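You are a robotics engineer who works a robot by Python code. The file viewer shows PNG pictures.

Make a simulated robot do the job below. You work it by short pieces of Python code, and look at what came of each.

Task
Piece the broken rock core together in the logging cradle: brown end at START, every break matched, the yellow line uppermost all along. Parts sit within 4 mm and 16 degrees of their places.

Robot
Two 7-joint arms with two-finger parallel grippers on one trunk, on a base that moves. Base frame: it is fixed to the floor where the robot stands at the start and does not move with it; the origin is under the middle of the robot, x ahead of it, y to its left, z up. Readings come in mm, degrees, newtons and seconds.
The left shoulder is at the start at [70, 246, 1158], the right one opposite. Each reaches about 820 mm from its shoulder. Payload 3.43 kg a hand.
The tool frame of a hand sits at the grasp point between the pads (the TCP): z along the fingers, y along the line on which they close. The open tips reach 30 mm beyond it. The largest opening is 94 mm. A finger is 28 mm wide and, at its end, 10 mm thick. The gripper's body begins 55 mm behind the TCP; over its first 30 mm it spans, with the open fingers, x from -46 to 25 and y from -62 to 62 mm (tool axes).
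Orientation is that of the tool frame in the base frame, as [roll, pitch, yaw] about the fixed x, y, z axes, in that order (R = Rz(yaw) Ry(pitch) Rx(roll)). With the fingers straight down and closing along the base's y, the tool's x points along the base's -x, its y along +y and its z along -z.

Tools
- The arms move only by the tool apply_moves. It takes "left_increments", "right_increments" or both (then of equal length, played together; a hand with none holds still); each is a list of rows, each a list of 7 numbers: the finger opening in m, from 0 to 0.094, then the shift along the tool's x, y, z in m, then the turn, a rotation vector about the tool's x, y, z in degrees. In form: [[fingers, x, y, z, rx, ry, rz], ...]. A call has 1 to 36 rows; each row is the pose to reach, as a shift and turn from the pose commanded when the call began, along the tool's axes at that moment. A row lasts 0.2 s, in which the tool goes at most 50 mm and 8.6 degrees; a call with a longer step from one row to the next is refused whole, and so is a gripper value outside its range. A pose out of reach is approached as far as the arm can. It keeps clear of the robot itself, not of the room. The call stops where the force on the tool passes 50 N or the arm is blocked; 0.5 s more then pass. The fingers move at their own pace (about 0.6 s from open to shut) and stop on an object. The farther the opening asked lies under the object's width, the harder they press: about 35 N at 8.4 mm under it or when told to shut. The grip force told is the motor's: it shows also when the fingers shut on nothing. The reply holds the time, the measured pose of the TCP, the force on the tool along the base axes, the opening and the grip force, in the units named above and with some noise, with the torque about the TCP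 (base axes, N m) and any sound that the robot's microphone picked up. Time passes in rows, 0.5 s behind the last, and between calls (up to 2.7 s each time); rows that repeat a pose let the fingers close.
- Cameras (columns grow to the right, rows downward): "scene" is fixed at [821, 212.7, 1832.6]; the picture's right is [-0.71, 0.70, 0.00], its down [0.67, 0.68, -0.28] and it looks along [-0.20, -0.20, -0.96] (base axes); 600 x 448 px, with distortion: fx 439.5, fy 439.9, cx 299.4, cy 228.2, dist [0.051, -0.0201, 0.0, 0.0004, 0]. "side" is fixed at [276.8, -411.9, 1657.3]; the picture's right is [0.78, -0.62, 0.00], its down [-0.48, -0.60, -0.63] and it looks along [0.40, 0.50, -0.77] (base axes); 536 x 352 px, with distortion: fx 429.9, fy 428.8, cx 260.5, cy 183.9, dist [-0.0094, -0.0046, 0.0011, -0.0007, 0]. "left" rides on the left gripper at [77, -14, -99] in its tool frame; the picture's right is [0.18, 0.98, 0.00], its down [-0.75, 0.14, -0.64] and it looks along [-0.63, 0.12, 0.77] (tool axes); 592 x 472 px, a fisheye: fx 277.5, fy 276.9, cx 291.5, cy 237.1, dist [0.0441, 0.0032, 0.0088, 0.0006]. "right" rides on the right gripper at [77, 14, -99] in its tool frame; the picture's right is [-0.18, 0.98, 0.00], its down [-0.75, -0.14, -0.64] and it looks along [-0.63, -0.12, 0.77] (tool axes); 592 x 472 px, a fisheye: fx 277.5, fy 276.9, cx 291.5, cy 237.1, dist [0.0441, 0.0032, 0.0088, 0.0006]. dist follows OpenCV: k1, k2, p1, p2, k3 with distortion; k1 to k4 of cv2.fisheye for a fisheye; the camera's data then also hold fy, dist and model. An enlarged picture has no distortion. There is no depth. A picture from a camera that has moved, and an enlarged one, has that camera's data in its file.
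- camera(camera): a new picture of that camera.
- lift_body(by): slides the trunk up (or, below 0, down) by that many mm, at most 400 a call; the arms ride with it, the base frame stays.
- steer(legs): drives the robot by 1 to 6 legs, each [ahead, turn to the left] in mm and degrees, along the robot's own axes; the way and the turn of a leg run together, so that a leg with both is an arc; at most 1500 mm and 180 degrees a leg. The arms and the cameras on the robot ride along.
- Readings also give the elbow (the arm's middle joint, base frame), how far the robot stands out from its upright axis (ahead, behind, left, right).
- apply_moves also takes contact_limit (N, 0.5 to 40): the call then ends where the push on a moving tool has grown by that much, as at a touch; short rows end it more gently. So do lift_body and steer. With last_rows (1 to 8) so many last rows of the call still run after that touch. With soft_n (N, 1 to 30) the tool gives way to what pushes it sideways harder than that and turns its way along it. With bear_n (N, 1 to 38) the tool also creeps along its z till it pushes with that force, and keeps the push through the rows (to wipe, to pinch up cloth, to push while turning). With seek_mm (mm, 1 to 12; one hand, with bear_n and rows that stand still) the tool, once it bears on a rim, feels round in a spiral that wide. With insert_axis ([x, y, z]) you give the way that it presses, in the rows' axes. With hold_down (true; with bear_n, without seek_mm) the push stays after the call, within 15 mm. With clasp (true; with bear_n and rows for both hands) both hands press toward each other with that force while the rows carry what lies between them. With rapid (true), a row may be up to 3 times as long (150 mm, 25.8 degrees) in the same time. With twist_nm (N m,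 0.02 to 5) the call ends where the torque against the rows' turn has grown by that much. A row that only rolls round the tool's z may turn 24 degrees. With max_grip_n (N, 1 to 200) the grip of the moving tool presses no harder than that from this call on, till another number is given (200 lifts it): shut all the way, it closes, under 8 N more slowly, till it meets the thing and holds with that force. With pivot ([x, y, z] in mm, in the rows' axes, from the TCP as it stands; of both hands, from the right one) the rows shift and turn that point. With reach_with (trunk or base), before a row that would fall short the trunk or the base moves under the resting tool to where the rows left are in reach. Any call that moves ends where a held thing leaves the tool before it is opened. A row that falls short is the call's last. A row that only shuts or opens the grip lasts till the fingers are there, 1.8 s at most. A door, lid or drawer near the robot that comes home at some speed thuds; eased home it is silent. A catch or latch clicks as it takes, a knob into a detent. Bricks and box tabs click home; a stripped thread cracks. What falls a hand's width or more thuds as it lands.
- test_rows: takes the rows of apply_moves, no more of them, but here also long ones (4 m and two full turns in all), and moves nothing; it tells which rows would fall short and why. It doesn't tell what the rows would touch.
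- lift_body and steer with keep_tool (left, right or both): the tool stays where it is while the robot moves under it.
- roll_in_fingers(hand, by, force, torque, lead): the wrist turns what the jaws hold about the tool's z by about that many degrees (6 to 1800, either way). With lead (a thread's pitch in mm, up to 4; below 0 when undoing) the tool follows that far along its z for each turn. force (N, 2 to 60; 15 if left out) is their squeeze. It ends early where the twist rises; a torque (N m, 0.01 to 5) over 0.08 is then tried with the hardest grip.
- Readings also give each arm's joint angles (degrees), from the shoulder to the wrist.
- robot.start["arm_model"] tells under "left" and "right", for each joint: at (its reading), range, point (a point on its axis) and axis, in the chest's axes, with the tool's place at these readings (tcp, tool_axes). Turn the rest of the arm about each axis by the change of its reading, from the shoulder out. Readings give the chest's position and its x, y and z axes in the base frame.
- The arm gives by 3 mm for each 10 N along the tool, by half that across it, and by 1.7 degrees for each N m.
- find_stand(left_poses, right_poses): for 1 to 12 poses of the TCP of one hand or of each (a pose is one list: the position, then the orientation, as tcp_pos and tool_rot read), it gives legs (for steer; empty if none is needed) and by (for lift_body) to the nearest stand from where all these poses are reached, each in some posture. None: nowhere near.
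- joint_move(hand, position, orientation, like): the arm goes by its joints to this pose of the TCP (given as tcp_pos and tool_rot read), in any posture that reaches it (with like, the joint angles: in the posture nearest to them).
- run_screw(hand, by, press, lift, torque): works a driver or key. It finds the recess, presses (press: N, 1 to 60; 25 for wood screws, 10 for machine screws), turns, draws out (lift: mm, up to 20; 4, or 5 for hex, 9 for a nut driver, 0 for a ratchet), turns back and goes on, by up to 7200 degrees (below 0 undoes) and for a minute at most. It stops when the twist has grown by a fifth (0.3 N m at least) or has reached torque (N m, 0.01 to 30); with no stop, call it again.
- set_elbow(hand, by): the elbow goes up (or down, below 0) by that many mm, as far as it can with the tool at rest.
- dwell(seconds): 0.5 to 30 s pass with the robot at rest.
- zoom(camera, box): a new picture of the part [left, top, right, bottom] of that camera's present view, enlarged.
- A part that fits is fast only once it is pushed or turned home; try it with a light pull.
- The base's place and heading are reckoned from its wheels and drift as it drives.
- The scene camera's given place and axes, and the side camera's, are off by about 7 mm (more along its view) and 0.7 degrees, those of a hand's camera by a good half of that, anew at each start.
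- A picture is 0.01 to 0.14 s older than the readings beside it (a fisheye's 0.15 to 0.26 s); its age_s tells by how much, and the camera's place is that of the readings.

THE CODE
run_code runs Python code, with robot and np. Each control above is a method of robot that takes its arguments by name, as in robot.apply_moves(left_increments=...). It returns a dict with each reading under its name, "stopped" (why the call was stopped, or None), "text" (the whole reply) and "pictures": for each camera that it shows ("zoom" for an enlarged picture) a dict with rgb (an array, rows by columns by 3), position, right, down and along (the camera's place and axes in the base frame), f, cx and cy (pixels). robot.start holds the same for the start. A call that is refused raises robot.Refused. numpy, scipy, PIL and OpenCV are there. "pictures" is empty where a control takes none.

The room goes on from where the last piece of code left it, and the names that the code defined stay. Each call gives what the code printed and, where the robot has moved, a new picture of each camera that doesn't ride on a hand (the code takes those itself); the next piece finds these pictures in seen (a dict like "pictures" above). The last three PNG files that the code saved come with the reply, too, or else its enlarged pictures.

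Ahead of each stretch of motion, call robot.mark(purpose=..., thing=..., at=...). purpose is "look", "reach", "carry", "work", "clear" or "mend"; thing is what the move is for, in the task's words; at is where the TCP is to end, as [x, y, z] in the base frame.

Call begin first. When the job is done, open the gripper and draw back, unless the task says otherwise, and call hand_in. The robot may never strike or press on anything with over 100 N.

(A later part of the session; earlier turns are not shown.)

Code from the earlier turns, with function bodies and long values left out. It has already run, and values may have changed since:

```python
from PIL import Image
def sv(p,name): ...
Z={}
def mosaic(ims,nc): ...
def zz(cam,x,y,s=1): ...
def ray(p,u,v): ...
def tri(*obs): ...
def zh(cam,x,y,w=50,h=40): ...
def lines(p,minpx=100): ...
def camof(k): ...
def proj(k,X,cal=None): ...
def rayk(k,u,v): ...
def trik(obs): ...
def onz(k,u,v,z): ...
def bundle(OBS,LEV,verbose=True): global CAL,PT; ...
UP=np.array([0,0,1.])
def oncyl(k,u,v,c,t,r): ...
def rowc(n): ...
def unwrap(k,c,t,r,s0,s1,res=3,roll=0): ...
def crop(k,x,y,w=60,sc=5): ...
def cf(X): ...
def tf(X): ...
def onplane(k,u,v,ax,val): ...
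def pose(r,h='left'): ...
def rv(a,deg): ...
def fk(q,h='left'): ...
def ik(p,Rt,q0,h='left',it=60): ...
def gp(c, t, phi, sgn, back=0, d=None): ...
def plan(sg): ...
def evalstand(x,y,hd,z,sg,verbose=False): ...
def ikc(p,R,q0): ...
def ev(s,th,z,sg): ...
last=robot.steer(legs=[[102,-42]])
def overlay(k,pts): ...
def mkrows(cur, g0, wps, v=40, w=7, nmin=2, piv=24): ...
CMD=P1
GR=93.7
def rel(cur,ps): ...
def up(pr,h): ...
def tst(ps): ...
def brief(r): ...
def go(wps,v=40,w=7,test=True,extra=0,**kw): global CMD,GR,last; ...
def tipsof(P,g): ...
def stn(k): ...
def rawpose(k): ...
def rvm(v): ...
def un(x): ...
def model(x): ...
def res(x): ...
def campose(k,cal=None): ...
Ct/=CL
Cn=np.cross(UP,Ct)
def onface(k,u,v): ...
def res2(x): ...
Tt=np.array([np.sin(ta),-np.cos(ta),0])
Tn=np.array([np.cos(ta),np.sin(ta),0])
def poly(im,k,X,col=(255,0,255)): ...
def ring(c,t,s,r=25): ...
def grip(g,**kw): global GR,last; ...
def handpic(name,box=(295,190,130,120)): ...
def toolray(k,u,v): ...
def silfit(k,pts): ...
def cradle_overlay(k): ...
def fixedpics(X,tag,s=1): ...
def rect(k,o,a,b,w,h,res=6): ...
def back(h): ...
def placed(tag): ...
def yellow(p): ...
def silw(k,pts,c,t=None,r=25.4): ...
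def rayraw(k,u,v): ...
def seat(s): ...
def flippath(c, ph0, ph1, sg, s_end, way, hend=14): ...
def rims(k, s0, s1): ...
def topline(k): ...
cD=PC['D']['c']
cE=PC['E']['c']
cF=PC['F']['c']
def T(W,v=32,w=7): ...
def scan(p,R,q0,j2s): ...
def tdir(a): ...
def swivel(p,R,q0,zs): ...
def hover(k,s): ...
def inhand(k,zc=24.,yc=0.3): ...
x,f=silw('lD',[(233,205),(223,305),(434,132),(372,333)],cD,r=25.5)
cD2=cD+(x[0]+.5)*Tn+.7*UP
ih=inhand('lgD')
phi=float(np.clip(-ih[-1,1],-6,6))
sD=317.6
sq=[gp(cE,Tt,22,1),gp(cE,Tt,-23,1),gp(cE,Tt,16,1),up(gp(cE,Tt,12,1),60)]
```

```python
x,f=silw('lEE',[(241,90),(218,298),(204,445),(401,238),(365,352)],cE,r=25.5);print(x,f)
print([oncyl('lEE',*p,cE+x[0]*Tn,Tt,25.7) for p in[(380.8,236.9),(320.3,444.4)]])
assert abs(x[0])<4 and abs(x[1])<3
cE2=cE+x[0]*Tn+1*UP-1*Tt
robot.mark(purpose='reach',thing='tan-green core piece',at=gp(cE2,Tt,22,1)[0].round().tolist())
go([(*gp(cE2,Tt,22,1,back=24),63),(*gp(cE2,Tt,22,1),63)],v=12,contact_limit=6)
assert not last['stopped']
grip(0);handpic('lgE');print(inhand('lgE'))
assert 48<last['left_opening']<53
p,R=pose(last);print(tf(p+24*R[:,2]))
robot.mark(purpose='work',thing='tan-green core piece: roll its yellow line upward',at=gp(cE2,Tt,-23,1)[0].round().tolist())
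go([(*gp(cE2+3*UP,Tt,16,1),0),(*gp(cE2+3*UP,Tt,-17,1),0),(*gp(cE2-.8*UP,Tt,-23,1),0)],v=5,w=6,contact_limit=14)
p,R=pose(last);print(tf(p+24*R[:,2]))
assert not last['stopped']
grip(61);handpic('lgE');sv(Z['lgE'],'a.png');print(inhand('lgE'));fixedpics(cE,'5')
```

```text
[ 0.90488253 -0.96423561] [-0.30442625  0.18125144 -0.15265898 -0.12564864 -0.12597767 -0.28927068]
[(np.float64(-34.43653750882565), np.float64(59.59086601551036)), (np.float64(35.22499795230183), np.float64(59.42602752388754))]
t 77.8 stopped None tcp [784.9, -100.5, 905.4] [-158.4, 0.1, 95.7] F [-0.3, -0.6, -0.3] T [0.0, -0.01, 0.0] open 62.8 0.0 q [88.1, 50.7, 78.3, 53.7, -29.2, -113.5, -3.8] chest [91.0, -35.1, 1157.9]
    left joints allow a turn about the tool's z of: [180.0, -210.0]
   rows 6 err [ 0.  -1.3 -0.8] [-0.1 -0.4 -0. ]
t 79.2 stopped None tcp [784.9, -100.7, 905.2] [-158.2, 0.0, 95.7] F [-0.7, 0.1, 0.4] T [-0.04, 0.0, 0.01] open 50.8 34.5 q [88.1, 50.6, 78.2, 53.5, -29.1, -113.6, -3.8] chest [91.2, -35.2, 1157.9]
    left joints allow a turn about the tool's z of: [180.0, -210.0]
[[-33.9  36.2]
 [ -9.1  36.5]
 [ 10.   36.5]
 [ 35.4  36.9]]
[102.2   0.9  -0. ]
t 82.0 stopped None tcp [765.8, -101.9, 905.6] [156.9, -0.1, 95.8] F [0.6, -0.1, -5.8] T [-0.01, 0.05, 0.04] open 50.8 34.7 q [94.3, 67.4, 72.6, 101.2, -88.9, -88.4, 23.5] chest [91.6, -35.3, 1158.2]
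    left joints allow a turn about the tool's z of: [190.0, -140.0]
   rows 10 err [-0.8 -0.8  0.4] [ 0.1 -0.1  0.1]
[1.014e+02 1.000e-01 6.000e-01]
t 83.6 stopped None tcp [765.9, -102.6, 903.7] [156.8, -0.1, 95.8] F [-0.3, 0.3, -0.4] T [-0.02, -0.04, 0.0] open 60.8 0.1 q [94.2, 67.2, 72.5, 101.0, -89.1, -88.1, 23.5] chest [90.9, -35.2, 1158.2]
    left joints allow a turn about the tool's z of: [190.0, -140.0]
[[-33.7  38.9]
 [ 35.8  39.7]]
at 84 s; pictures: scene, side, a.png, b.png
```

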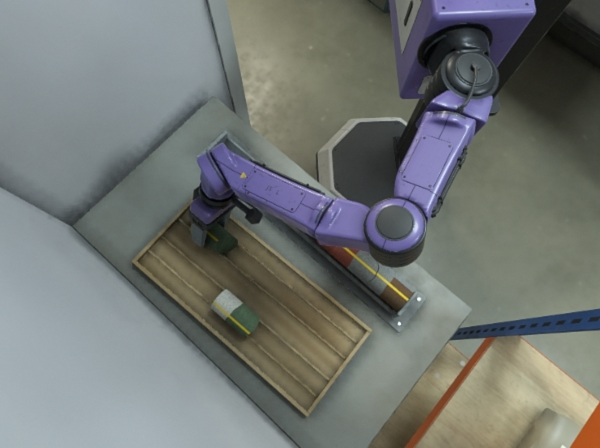

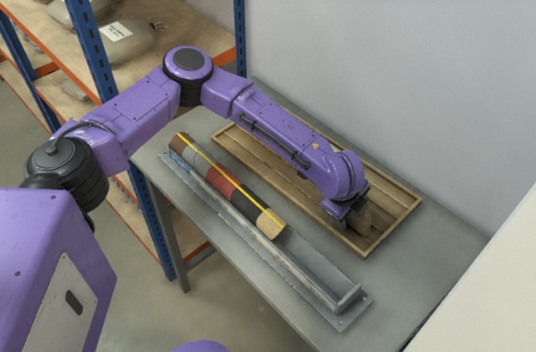

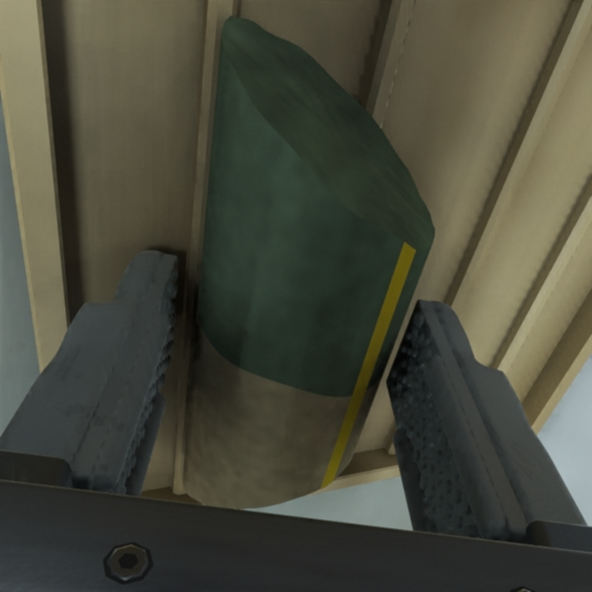

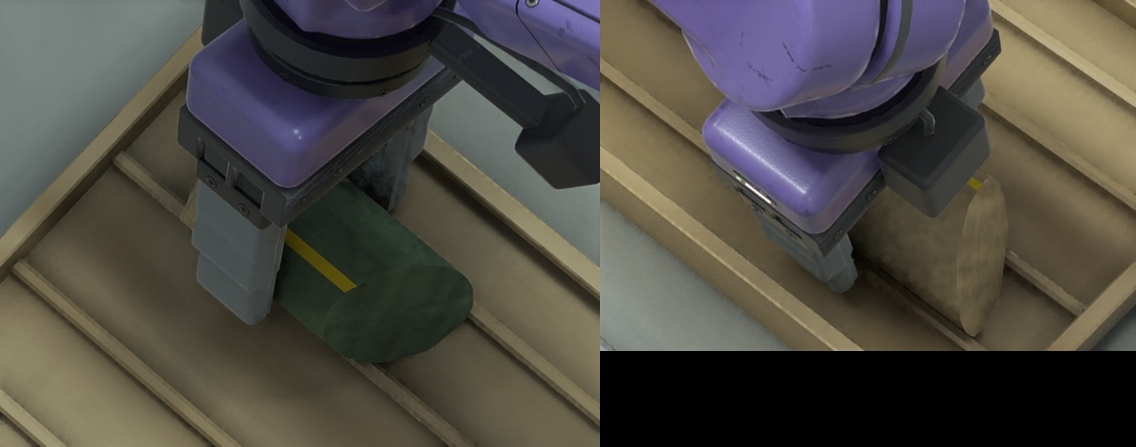

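```python
cE3=cE+1.2*Tn+1.2*UP-1*Tt
robot.mark(purpose='reach',thing='tan-green core piece',at=gp(cE3,Tt,15,1)[0].round().tolist())
go([(*gp(cE3,Tt,15,1),61)],w=7,contact_limit=6)
assert not last['stopped']
grip(0);handpic('lgE');ih=inhand('lgE');print(ih)
assert 48<last['left_opening']<53 and 30<ih[-1,0]<41
phi=float(np.clip(ih[-1,1],-6,6));sE=370.5+70.6-ih[-1,0]
e=seat(sE);top=cE3+42*UP-6*Tn;e2=e+62*UP+38*Ct+10*Cn
W=[(*gp(cE3+20*UP,Tt,14.5,1),0)]
for f_,g_,h_,ph in[(0,.03,0,12),(.22,.22,18,6),(.48,.5,20,1),(.76,.8,15,0),(1,.98,0,-phi)]:
    W.append((*gp(top+(e2-top)*f_+h_*UP,tdir(177.9*g_),ph,1),0))
W.append((*gp(e+11*UP+12*Ct-.8*Cn,Ct,phi,-1),0))
rows=np.array(mkrows(CMD,GR,W,28,8));assert np.linalg.norm(np.diff(rows[:,4:],axis=0),axis=1).max()<14
robot.mark(purpose='carry',thing='tan-green core piece',at=gp(e,Ct,phi,-1)[0].round().tolist())
go(W,v=28,w=8)
hover('lpE',395);print(np.array(rims('lpE',490,510)).tolist())
```

```text
t 85.8 stopped None tcp [781.3, -100.7, 908.1] [-165.2, 0.2, 95.8] F [0.2, 0.2, -0.4] T [0.02, 0.01, 0.03] open 60.8 0.0 q [90.6, 55.2, 77.0, 64.0, -38.4, -105.6, -2.2] chest [91.0, -36.3, 1157.0]
    left joints allow a turn about the tool's z of: [180.0, -220.0]
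   rows 8 err [-1.1 -1.2  0.8] [-0.2 -0.2  0.1]
t 86.8 stopped None tcp [781.4, -100.6, 908.0] [-165.2, 0.2, 95.9] F [0.9, -0.3, 0.6] T [0.01, 0.01, -0.02] open 51.0 35.2 q [90.6, 55.2, 77.0, 63.9, -38.3, -105.7, -2.2] chest [90.8, -36.3, 1157.0]
    left joints allow a turn about the tool's z of: [180.0, -220.0]
[[-33.1  -0.4]
 [ 36.6  -0.3]]
t 92.7 stopped None tcp [612.5, -108.9, 936.4] [-179.6, 0.0, -86.5] F [-1.0, -0.4, -4.5] T [-0.01, 0.0, -0.01] open 51.0 35.4 q [151.3, 18.8, 0.6, 118.8, -20.2, -40.7, 163.0] chest [91.7, -35.9, 1159.2]
    left joints allow a turn about the tool's z of: [360.0, -60.0]
   rows 27 err [-0.4 -0.3  0.2] [ 0.  -0.1 -0.2]
[[-32.7  -0.7]
 [ 36.6  -0.4]] [489.7, 63.0, 1383.9]
reading [416.8  -1.2  47.3] cmd [416.5  -0.8  47.1]
lpE [[371.7, -2.8], [449.3, -3.1]]
lpE [[363.8, 1.1], [367.6, -2.6]]
sc4 [[386.6, -3.1], [414.7, -1.7]]
sc4 [[256.5, 0.1], [370.9, 0.1]]
sd4 [[316.5, -0.1], [347.6, 0.1]]
sd4 [[417.1, 3.1], [451.3, 3.2]]
[[-38.0, 0.9], [-30.4, 3.3], [-26.5, 8.3], [1.3, 2.5], [25.2, 1.6], [29.1, 6.7]]
at 93 s; pictures: scene, side, a.png, b.png
```

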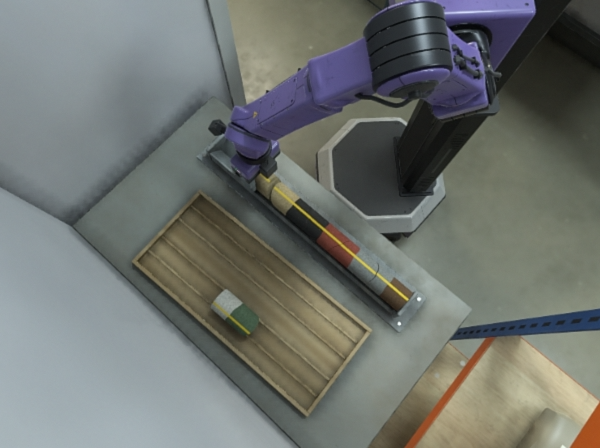

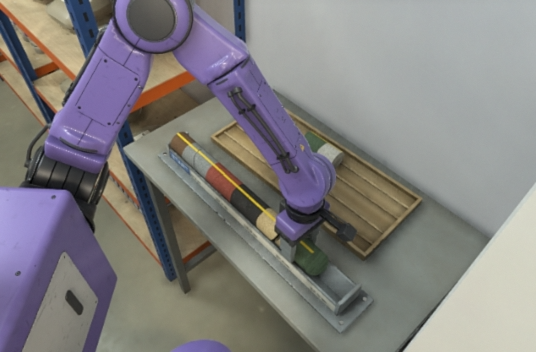

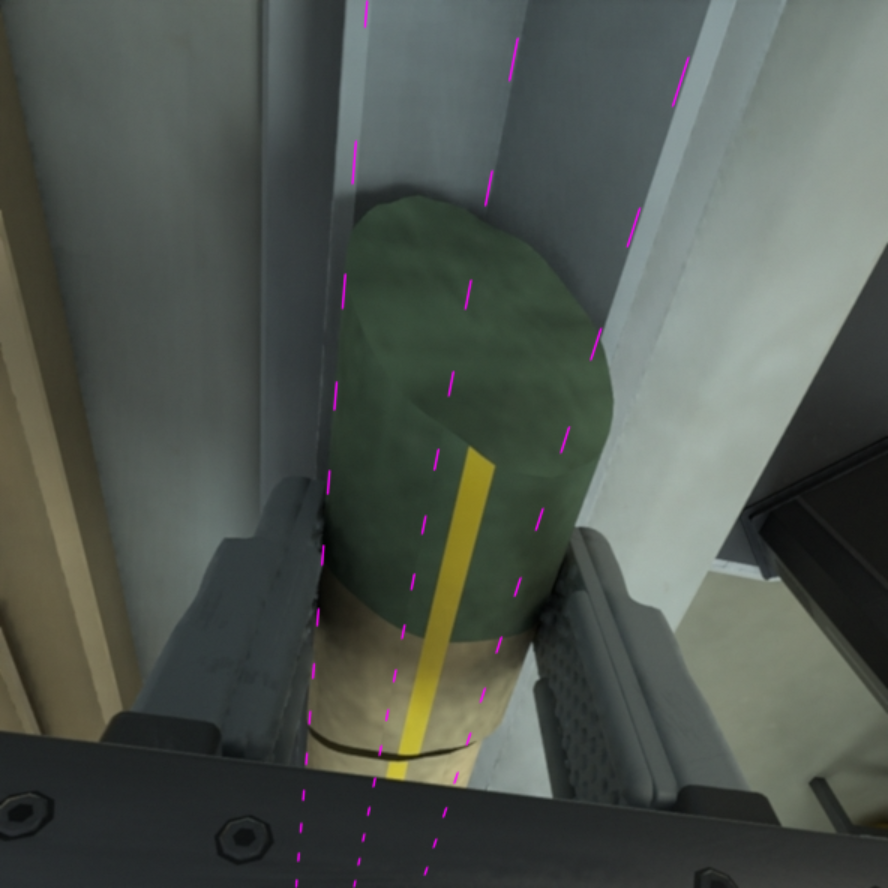

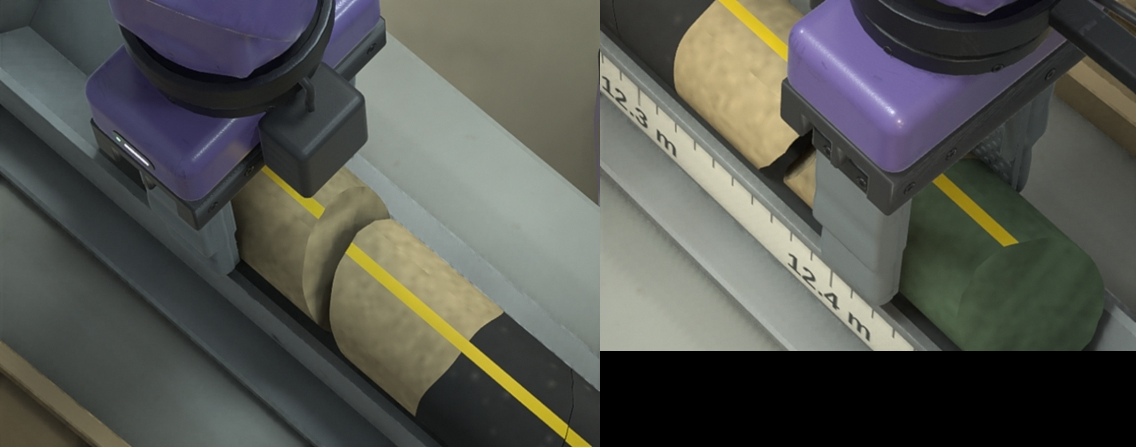

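```python
go([(*gp(seat(408.5)+.3*Cn+4.3*UP,Ct,phi,-1),0),(*gp(seat(404.2)+.3*Cn+3*UP,Ct,phi,-1),0),(*gp(seat(403.3)+.3*Cn+0*UP,Ct,phi,-1),0)],v=3.5,contact_limit=7,extra=1)
hover('lpE',395)
```

```text
t 95.2 stopped stopped in row 9 (left hand): the force on the tool changed by as much as was asked; the commanded pose now lies on the row's line, as far along as the tool got tcp [611.5, -96.8, 927.1] [-179.7, 0.0, -86.4] F [-0.3, 0.3, -4.7] T [0.05, -0.01, -0.02] open 51.0 35.2 q [151.1, 13.4, -4.0, 120.3, -10.6, -35.7, 151.8] chest [91.7, -36.0, 1158.9]
    left joints allow a turn about the tool's z of: [360.0, -60.0]
    stopped in row 9 (left hand): the force on the tool changed by as much as was asked; the commanded pose now lies on the row's line, as far along as the tool got
   rows 9 err [-1.7 -1.4  1.9] [ 0.  -0.  -0.1]
[[-40.6  -1. ]
 [ 36.6  -0.4]] [473.3, 42.0, 1392.8]
reading [404.6  -1.5  38. ] cmd [404.6  -1.5  38. ]
lpE [[362.0, -1.6], [440.6, -2.0]]
sc4 [[256.5, -0.0], [397.4, 0.4]]
sd4 [[316.5, -0.2], [333.5, 0.0]]
sd4 [[406.8, -0.1], [441.6, 0.0]]
at 95 s; pictures: scene, side, a.png, b.png
```

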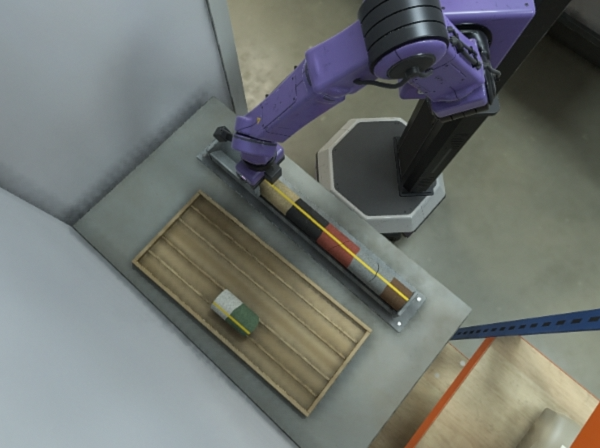

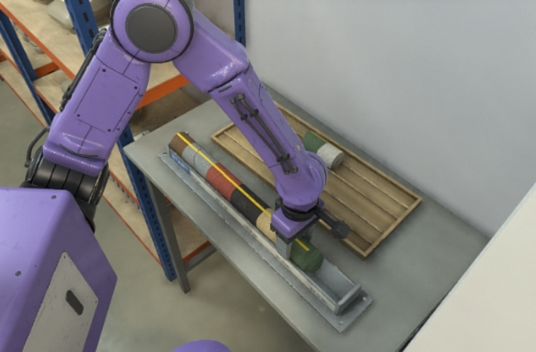

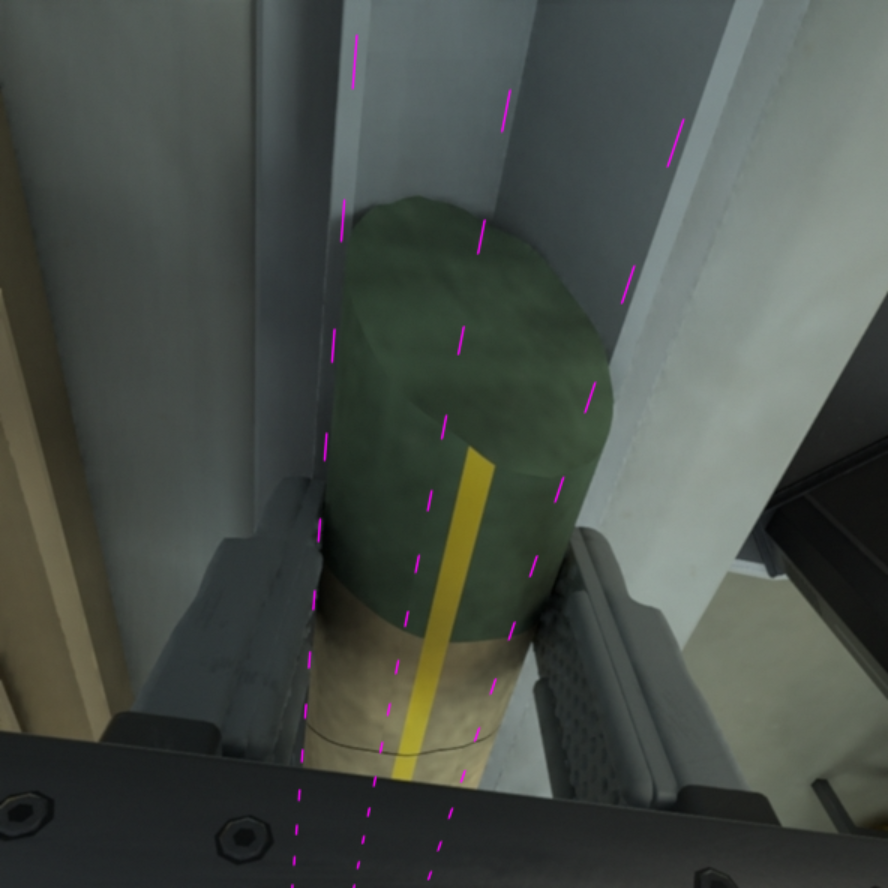

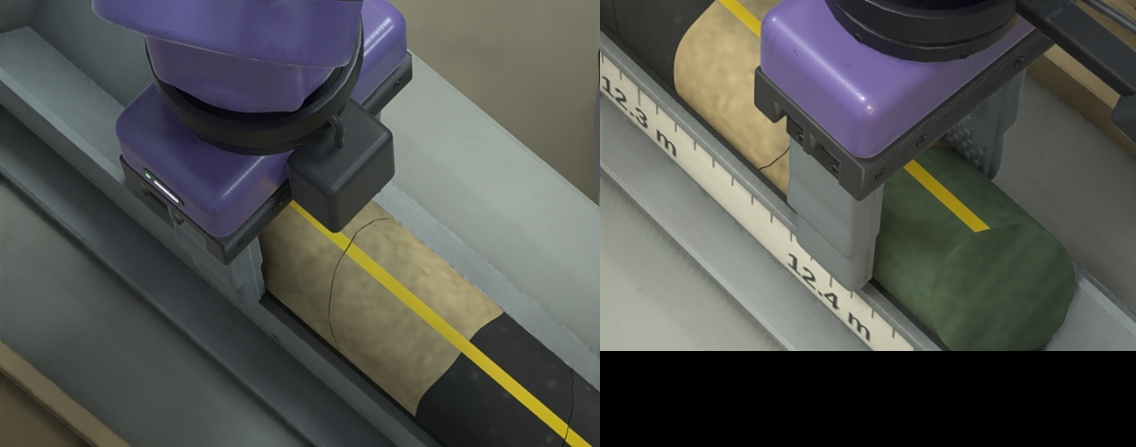

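```python
robot.mark(purpose='clear',thing='tan-green core piece',at=CMD[0].round().tolist())
grip(63)
def WF(ph): return [(*back(38),63),(*gp(seat(375)+60*UP+65*Cn,Ct,1,-1),63),(*gp(cF+62*UP-20*Tn+12*Tt,Tt,ph-1,-1),63),(*gp(cF,Tt,ph,-1,back=40),63)]
T(WF(5),36)
for a,b,c_,d_ in[(5,-23,0,0),(6,-9,9,-6)]:
    tst([w[:2] for w in WF(a)]+[gp(cF,Tt,a,-1),gp(cF,Tt,b,-1),gp(cF,Tt,c_,-1),gp(cF+30*UP,Tt,c_,-1),gp(cF+70*UP-120*Tn+130*Tt,Tt,0,-1),up(gp(seat(486),Ct,d_,-1),58),gp(seat(497),Ct,d_,-1),up(gp(seat(497),Ct,d_,-1),80)])
fixedpics(seat(395),'4');topline('sc4');topline('sd4')
```

```text
t 95.8 stopped None tcp [611.7, -97.0, 927.4] [-179.6, 0.0, -86.4] F [-0.3, 0.5, -0.4] T [-0.02, -0.01, 0.01] open 62.7 0.0 q [151.0, 13.4, -4.0, 120.1, -10.5, -35.7, 151.8] chest [91.8, -36.4, 1157.4]
    left joints allow a turn about the tool's z of: [360.0, -60.0]
12 every row is in reach
every row is in reach
every row is in reach
sc4 [[256.5, -0.1], [398.8, 0.4]]
sd4 [[316.5, -0.2], [334.0, -0.0]]
sd4 [[406.8, -0.0], [441.8, 0.3]]
at 96 s; pictures: scene, side, b.png
```

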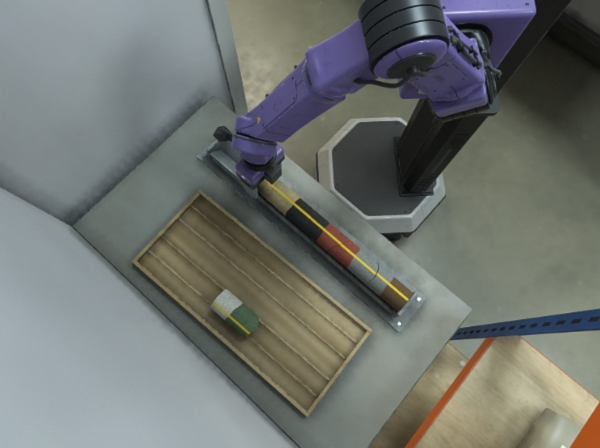

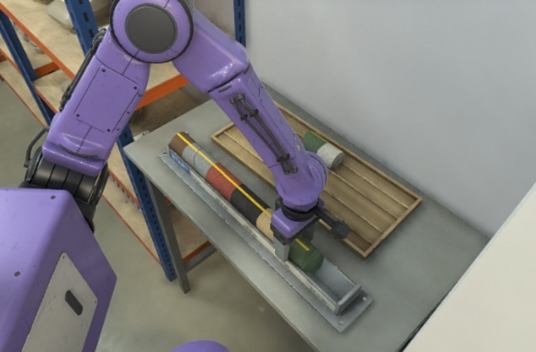

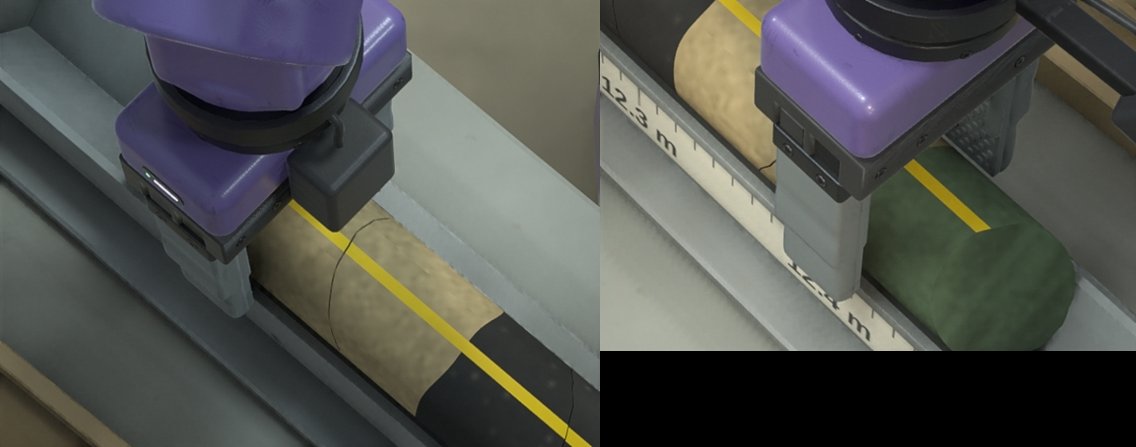

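```python
robot.mark(purpose='reach',thing='green-white core piece',at=gp(cF,Tt,6,-1)[0].round().tolist())
go(WF(6),v=36)
handpic('lFF',(295,170,130,120));sv(Z['lFF'],'a.png');print(lines(Z['lFF']),last['left_elbow'])
fixedpics(seat(470),'4',1.3);topline('sc4');topline('sd4')
```

```text
t 98.9 stopped None tcp [862.3, 69.6, 947.0] [173.9, 0.0, -84.5] F [-1.3, 0.1, 0.1] T [0.03, 0.01, -0.01] open 62.7 0.2 q [128.2, 41.9, -8.8, 57.7, 5.9, -80.7, 129.1] chest [91.8, -36.4, 1157.7]
    left joints allow a turn about the tool's z of: [330.0, -50.0]
   rows 12 err [ 1.2 -0.   0.4] [-0.   0.1 -0.2]
[(array([236.3, 484.2]), array([285.5, 183.8]), np.float64(14.2))] [575.4, 122.3, 1266.4]
sc4 [[306.5, 0.0], [442.0, 0.1]]
sd4 [[368.5, -0.0], [441.8, 0.3]]
at 99 s; pictures: scene, side, a.png, b.png
```

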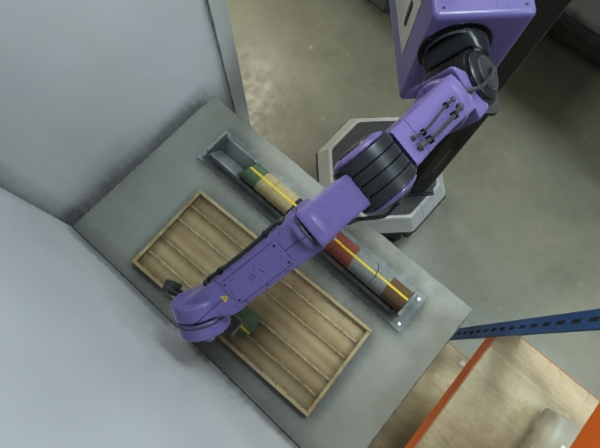

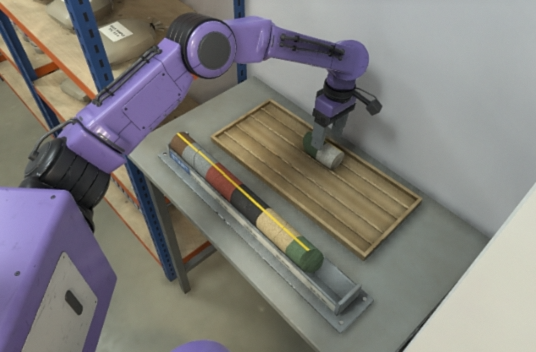

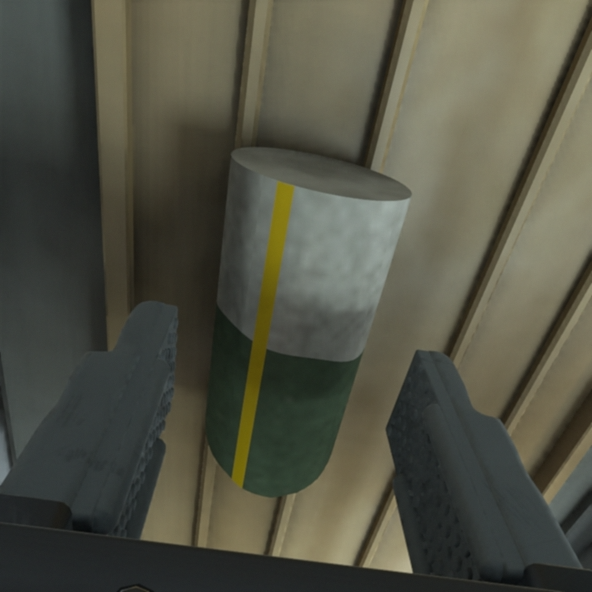

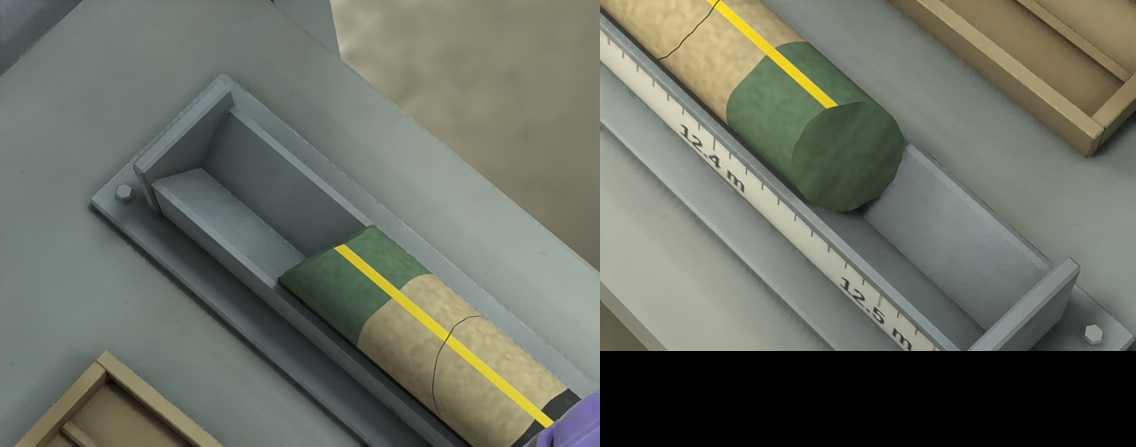

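```python
x,f=silw('lFF',[(230,158),(216,303),(206,425),(411,197),(362,355)],cF,r=25.5);print(x,f)
print([oncyl('lFF',*p,cF+x[0]*Tn,Tt,25.7) for p in[(285.5,183.8),(236.3,484.2)]])
assert abs(x[0])<4 and abs(x[1])<3
cF2=cF+(x[0]-.5)*Tn+.8*UP
robot.mark(purpose='reach',thing='green-white core piece',at=gp(cF2,Tt,6,-1)[0].round().tolist())
go([(*gp(cF2,Tt,6,-1,back=24),63),(*gp(cF2,Tt,6,-1),63)],v=12,contact_limit=6)
assert not last['stopped']
grip(0);handpic('lgF');print(inhand('lgF'))
assert 48<last['left_opening']<53
p,R=pose(last);print(tf(p+24*R[:,2]))
robot.mark(purpose='work',thing='green-white core piece: roll its yellow line upward',at=gp(cF2,Tt,-22,-1)[0].round().tolist())
go([(*gp(cF2+3*UP,Tt,1,-1),0),(*gp(cF2+3*UP,Tt,-17,-1),0),(*gp(cF2-.8*UP,Tt,-22,-1),0)],v=5,w=6,contact_limit=14)
p,R=pose(last);print(tf(p+24*R[:,2]))
assert not last['stopped']
grip(61);handpic('lgF');sv(Z['lgF'],'a.png');print(inhand('lgF'));fixedpics(cF,'5')
```

```text
[-0.30100688 -0.56235345] [ 0.15319705  0.17057695 -0.47995518 -0.06597877 -0.10056194 -0.16870603]
[(np.float64(43.97061926689061), np.float64(30.086929228277523)), (np.float64(-55.824028181281356), np.float64(30.52249797575888))]
t 101.3 stopped None tcp [857.6, 69.3, 908.3] [174.0, 0.0, -84.3] F [0.1, 0.7, -0.9] T [0.01, -0.02, 0.0] open 62.7 0.0 q [123.9, 42.3, -8.0, 58.9, 5.2, -74.7, 126.6] chest [91.9, -36.4, 1157.7]
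    left joints allow a turn about the tool's z of: [320.0, -60.0]
   rows 6 err [1.4 0.2 0.7] [-0.  0. -0.]
t 101.9 stopped None tcp [857.8, 69.2, 908.1] [173.9, 0.0, -84.3] F [0.0, 0.0, 0.9] T [0.01, 0.01, -0.01] open 50.8 35.2 q [123.7, 42.3, -7.8, 58.6, 5.3, -75.0, 126.6] chest [91.9, -36.4, 1157.7]
    left joints allow a turn about the tool's z of: [320.0, -60.0]
[[-43.6 -24.2]
 [ -3.3 -23.1]
 [  4.2 -23.8]
 [ 43.6 -24.1]]
[-59.6  96.8   1.3]
t 103.9 stopped None tcp [846.8, 67.7, 906.9] [-157.9, 0.1, -84.3] F [1.3, 0.6, 2.6] T [0.05, -0.05, -0.03] open 50.8 34.9 q [138.6, 29.2, -24.9, 92.7, -17.8, -20.4, 125.3] chest [91.7, -36.2, 1157.7]
    left joints allow a turn about the tool's z of: [340.0, -100.0]
   rows 7 err [ 2.1 -0.3  1.7] [ 0.1 -0.1 -0. ]
[-59.2  97.2   1.7]
t 104.7 stopped None tcp [846.7, 67.9, 906.4] [-158.0, -0.2, -84.3] F [0.3, 0.3, 0.7] T [0.0, 0.02, 0.01] open 60.6 0.0 q [138.8, 29.7, -24.8, 92.6, -17.6, -20.6, 125.0] chest [91.9, -36.3, 1157.6]
    left joints allow a turn about the tool's z of: [340.0, -100.0]
[[-43.1 -21. ]
 [ 43.8 -21.2]]
at 105 s; pictures: scene, side, a.png, b.png
```

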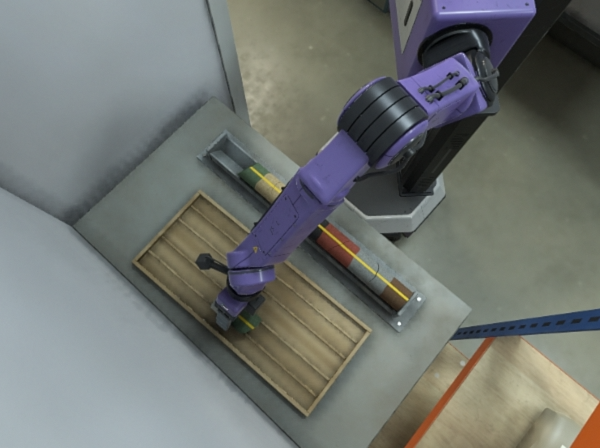

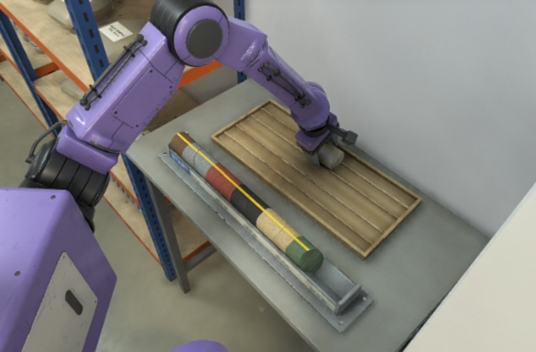

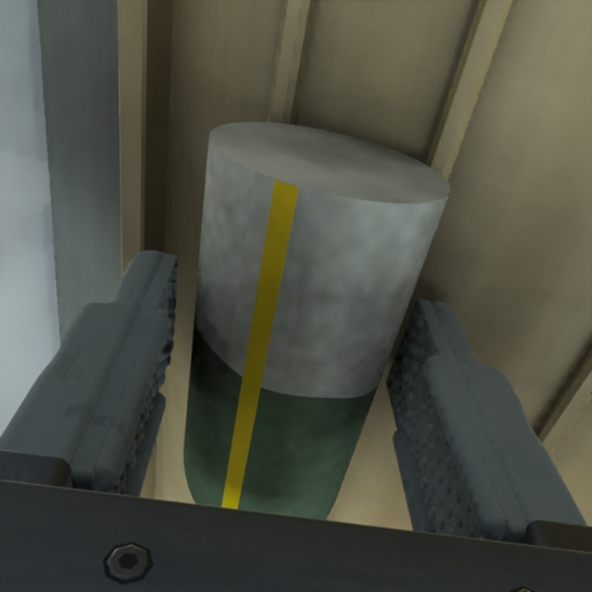

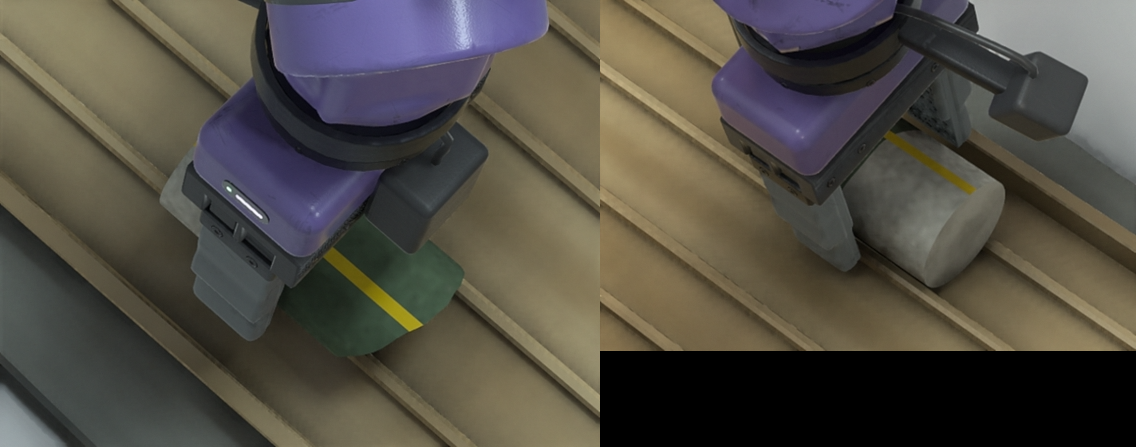

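```python
cF3=cF-1.5*Tn+.3*UP
robot.mark(purpose='reach',thing='green-white core piece',at=gp(cF3,Tt,0,-1)[0].round().tolist())
go([(*gp(cF3,Tt,0,-1),61)],w=7,contact_limit=6)
assert not last['stopped']
grip(0);handpic('lgF');ih=inhand('lgF');print(ih)
assert 48<last['left_opening']<53 and 39<ih[-1,0]<49
phi=float(np.clip(ih[-1,1],-6,6));sF=442.2+100.7-ih[-1,0]
robot.mark(purpose='carry',thing='green-white core piece',at=gp(seat(sF),Ct,phi,-1)[0].round().tolist())
go([(*gp(cF3+26*UP-3*Tn,Tt,0,-1),0),(*gp(cF3+70*UP-85*Tn+95*Tt,Tt,0,-1),0),(*gp(seat(sF-20)+62*UP+32*Cn,Ct,phi,-1),0),(*gp(seat(sF-4)+40*UP+0*Cn,Ct,phi,-1),0),(*gp(seat(sF-1.5)+13*UP-.8*Cn,Ct,phi,-1),0)],v=34,w=6)
hover('lpF',490)
```

```text
t 106.6 stopped None tcp [853.6, 68.5, 906.5] [180.0, 0.0, -84.3] F [-0.4, 0.5, 0.0] T [-0.02, -0.01, 0.0] open 60.6 0.0 q [130.6, 42.0, -11.1, 68.4, -3.4, -62.9, 126.6] chest [91.9, -36.4, 1157.3]
    left joints allow a turn about the tool's z of: [330.0, -70.0]
   rows 6 err [ 0.6 -0.3 -0.8] [-0.  0. -0.]
t 107.5 stopped None tcp [853.9, 68.5, 906.4] [179.9, 0.0, -84.3] F [-0.1, 1.0, 0.6] T [-0.02, 0.02, -0.02] open 50.8 35.4 q [130.4, 42.0, -11.0, 68.1, -3.3, -63.1, 126.6] chest [91.9, -36.4, 1157.3]
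    left joints allow a turn about the tool's z of: [330.0, -70.0]
[[-41.   -0.2]
 [ 43.7  -0.3]]
t 111.1 stopped None tcp [618.4, -189.2, 938.4] [-179.7, 0.3, -86.4] F [0.7, -0.2, -4.1] T [0.03, 0.01, -0.01] open 50.8 34.8 q [143.6, 2.1, 2.7, 105.7, 5.5, -44.2, 152.7] chest [92.1, -36.7, 1157.8]
    left joints allow a turn about the tool's z of: [360.0, -40.0]
   rows 15 err [0.3 0.4 0.2] [ 0.3  0.  -0.1]
[[-40.6  -0.5]
 [ 43.7  -0.4]] [458.0, -23.8, 1375.1]
reading [497.2  -0.5  49.3] cmd [497.7  -0.8  49.1]
lpF [[440.5, -2.5], [537.1, -2.6]]
sc4 [[445.5, -4.0], [502.4, -2.4]]
sc4 [[344.7, -0.1], [441.1, 0.1]]
sd4 [[417.5, -0.3], [435.7, 0.4]]
sd4 [[504.1, 5.8], [538.7, 5.8]]
at 111 s; pictures: scene, side, a.png, b.png
```

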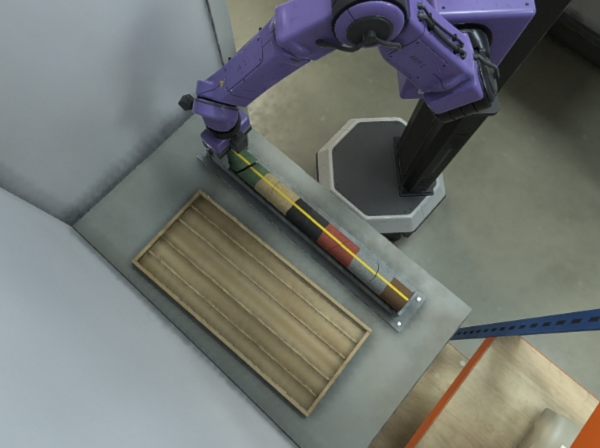

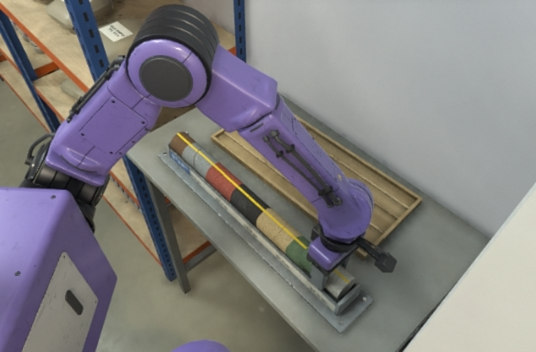

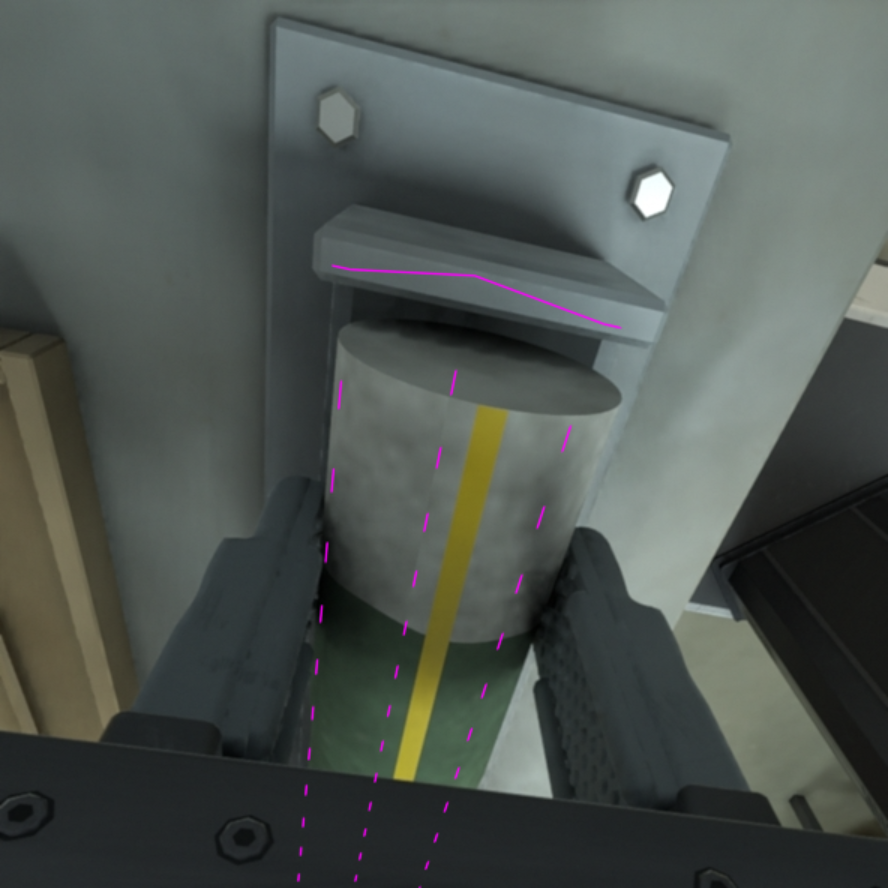

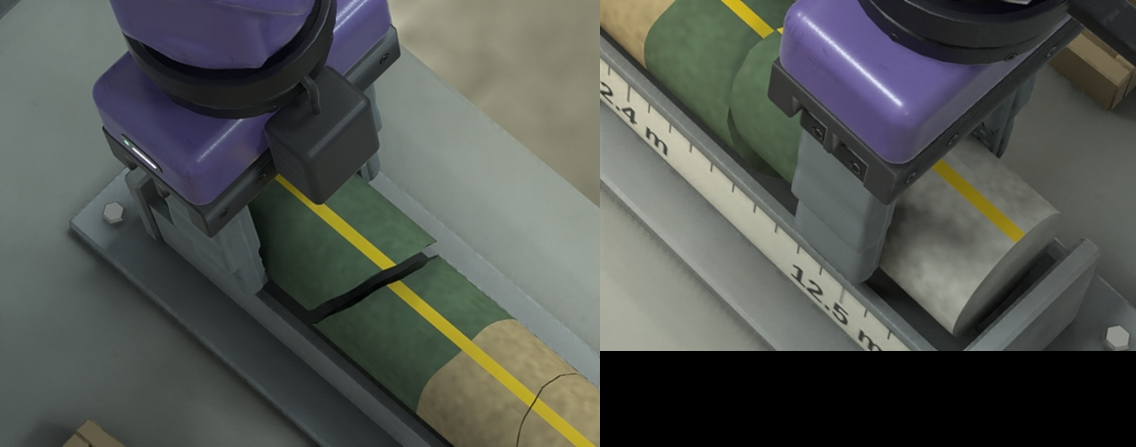

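```python
sF=499.0
go([(*gp(seat(sF)-.1*Cn+3.5*UP,Ct,phi,-1),0),(*gp(seat(sF)-.1*Cn-2*UP,Ct,phi,-1),0)],v=3.5,contact_limit=5,extra=1)
hover('lpF',490)
```

```text
t 113.2 stopped stopped in row 8 (left hand): the force on the tool changed by as much as was asked; the commanded pose now lies on the row's line, as far along as the tool got tcp [617.7, -191.9, 926.6] [-179.8, 0.0, -86.3] F [-1.3, -0.1, -1.5] T [-0.05, -0.02, -0.02] open 50.8 34.7 q [141.6, 1.9, 2.6, 105.1, 5.4, -42.4, 152.0] chest [92.0, -36.5, 1157.8]
    left joints allow a turn about the tool's z of: [360.0, -40.0]
    stopped in row 8 (left hand): the force on the tool changed by as much as was asked; the commanded pose now lies on the row's line, as far along as the tool got
   rows 8 err [-1.2 -1.   3.4] [-0.   0.1  0. ]
[[-40.6  -0.5]
 [ 43.7  -0.4]] [463.0, -29.9, 1367.9]
reading [499.9  -1.4  37.5] cmd [499.9  -1.4  37.5]
lpF [[457.9, -1.7], [543.2, -1.7]]
sc4 [[442.5, -0.6], [498.8, 1.2]]
sc4 [[344.7, -0.1], [441.4, 0.1]]
sd4 [[417.5, -0.2], [441.7, 0.5]]
sd4 [[509.1, -0.0], [542.9, 0.1]]
at 113 s; pictures: scene, side, a.png, b.png
```

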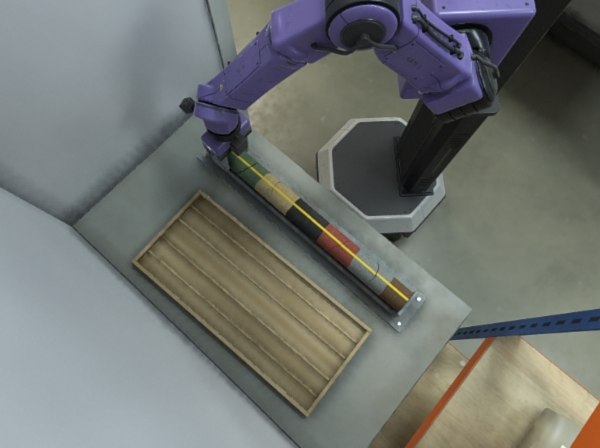

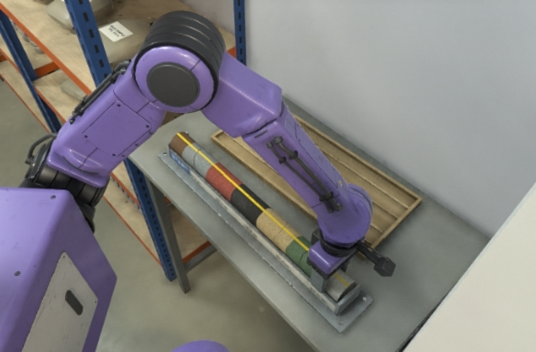

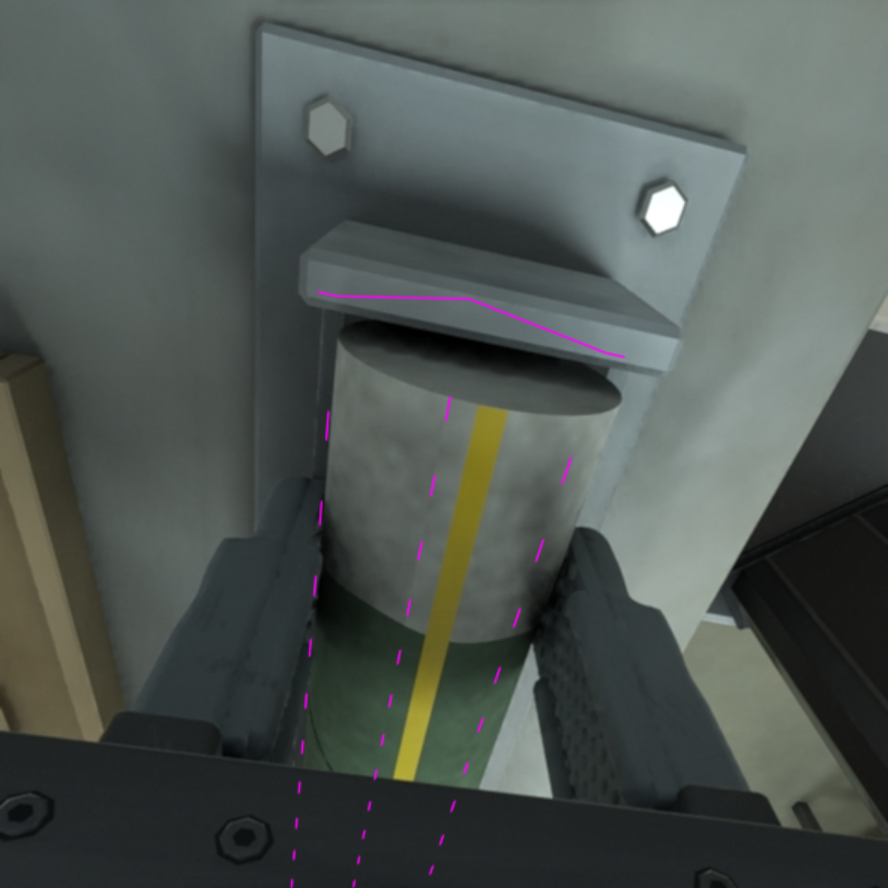

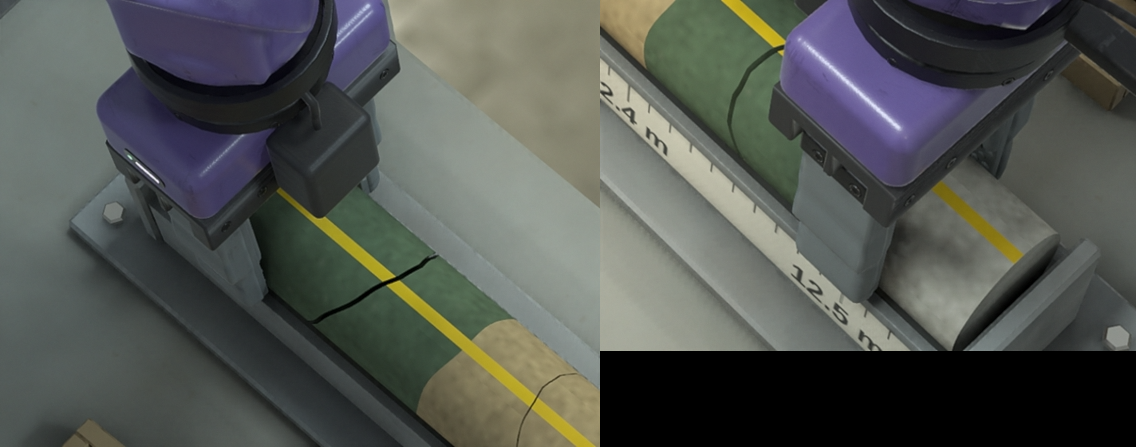

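```python
robot.mark(purpose='work',thing='green-white core piece: slide the break shut',at=(CMD[0]-1.5*Ct).round().tolist())
go([(CMD[0]-1.5*Ct,CMD[1],0)],v=3,contact_limit=15)
robot.mark(purpose='clear',thing='rock core',at=gp(seat(505)+170*UP-50*Cn,Ct,0,-1)[0].round().tolist())
grip(66)
go([(*back(45),72),(*gp(seat(505)+170*UP-50*Cn,Ct,0,-1),90)],v=32)
fixedpics(seat(470),'4',1.3);topline('sc4');topline('sd4')
ims=[];ims2=[]
for i,s in enumerate([55,180,275,370,490]):
    fixedpics(seat(s),'f%d'%i,1.1);topline('scf%d'%i);topline('sdf%d'%i);ims.append(Z['scf%d'%i]['rgb']);ims2.append(Z['sdf%d'%i]['rgb'])
ims.append(robot.zoom(camera='scene',box=[170,115,450,335])['pictures']['zoom']['rgb']);ims2.append(robot.zoom(camera='side',box=[120,120,420,340])['pictures']['zoom']['rgb'])
Image.fromarray(mosaic(ims,3)).save('a.png');Image.fromarray(mosaic(ims2,3)).save('b.png')
```

```text
t 114.3 stopped None tcp [619.5, -189.7, 925.1] [-179.8, 0.0, -86.3] F [-1.7, -0.5, -3.0] T [0.0, 0.04, -0.03] open 50.8 34.3 q [141.8, 2.0, 2.5, 105.4, 5.4, -42.3, 151.9] chest [92.0, -36.7, 1157.8]
    left joints allow a turn about the tool's z of: [360.0, -40.0]
   rows 2 err [ 1.9  0.7 -1.5] [0. 0. 0.]
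t 114.8 stopped None tcp [620.6, -189.9, 925.7] [-179.8, 0.0, -86.3] F [-0.3, -0.1, 0.3] T [-0.01, 0.02, -0.02] open 65.5 0.1 q [141.7, 2.1, 2.4, 105.2, 5.3, -42.3, 151.7] chest [92.0, -36.4, 1157.9]
    left joints allow a turn about the tool's z of: [360.0, -40.0]
t 116.9 stopped None tcp [570.7, -200.2, 1093.7] [-179.6, 0.0, -86.5] F [-0.5, 0.6, -0.2] T [-0.04, -0.01, 0.01] open 90.3 0.1 q [166.5, -2.4, 6.1, 107.5, 19.5, -68.7, 160.7] chest [88.5, -36.2, 1158.1]
    left joints allow a turn about the tool's z of: [360.0, -20.0]
   rows 8 err [ 1.1 -0.2 -1.5] [ 0.  -0.4 -0.2]
sc4 [[289.6, 0.1], [541.7, -0.1]]
sd4 [[368.5, -0.2], [399.0, 0.2]]
sd4 [[454.7, 0.1], [541.7, -0.0]]
scf0 [[83.9, 0.9], [182.8, 1.0]]
scf0 [[1.5, -0.7], [82.6, -0.8]]
sdf0 [[2.1, -0.7], [82.2, -0.6]]
sdf0 [[83.2, 1.4], [217.4, 0.5]]
scf1 [[83.8, 1.2], [311.9, -0.1]]
scf1 [[44.2, -1.0], [82.5, -0.6]]
sdf1 [[72.0, -1.4], [82.2, -0.1]]
sdf1 [[83.3, 1.3], [321.7, -0.1]]
scf2 [[134.2, 0.8], [409.1, -0.2]]
sdf2 [[178.2, 0.4], [398.9, -0.0]]
scf3 [[220.9, 0.2], [506.2, -0.1]]
sdf3 [[279.4, -0.1], [398.9, 0.1]]
sdf3 [[454.9, 0.0], [484.7, 0.1]]
scf4 [[332.1, 0.0], [541.7, -0.1]]
sdf4 [[454.8, 0.1], [541.7, -0.1]]
at 117 s; pictures: scene, side, a.png, b.png
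```

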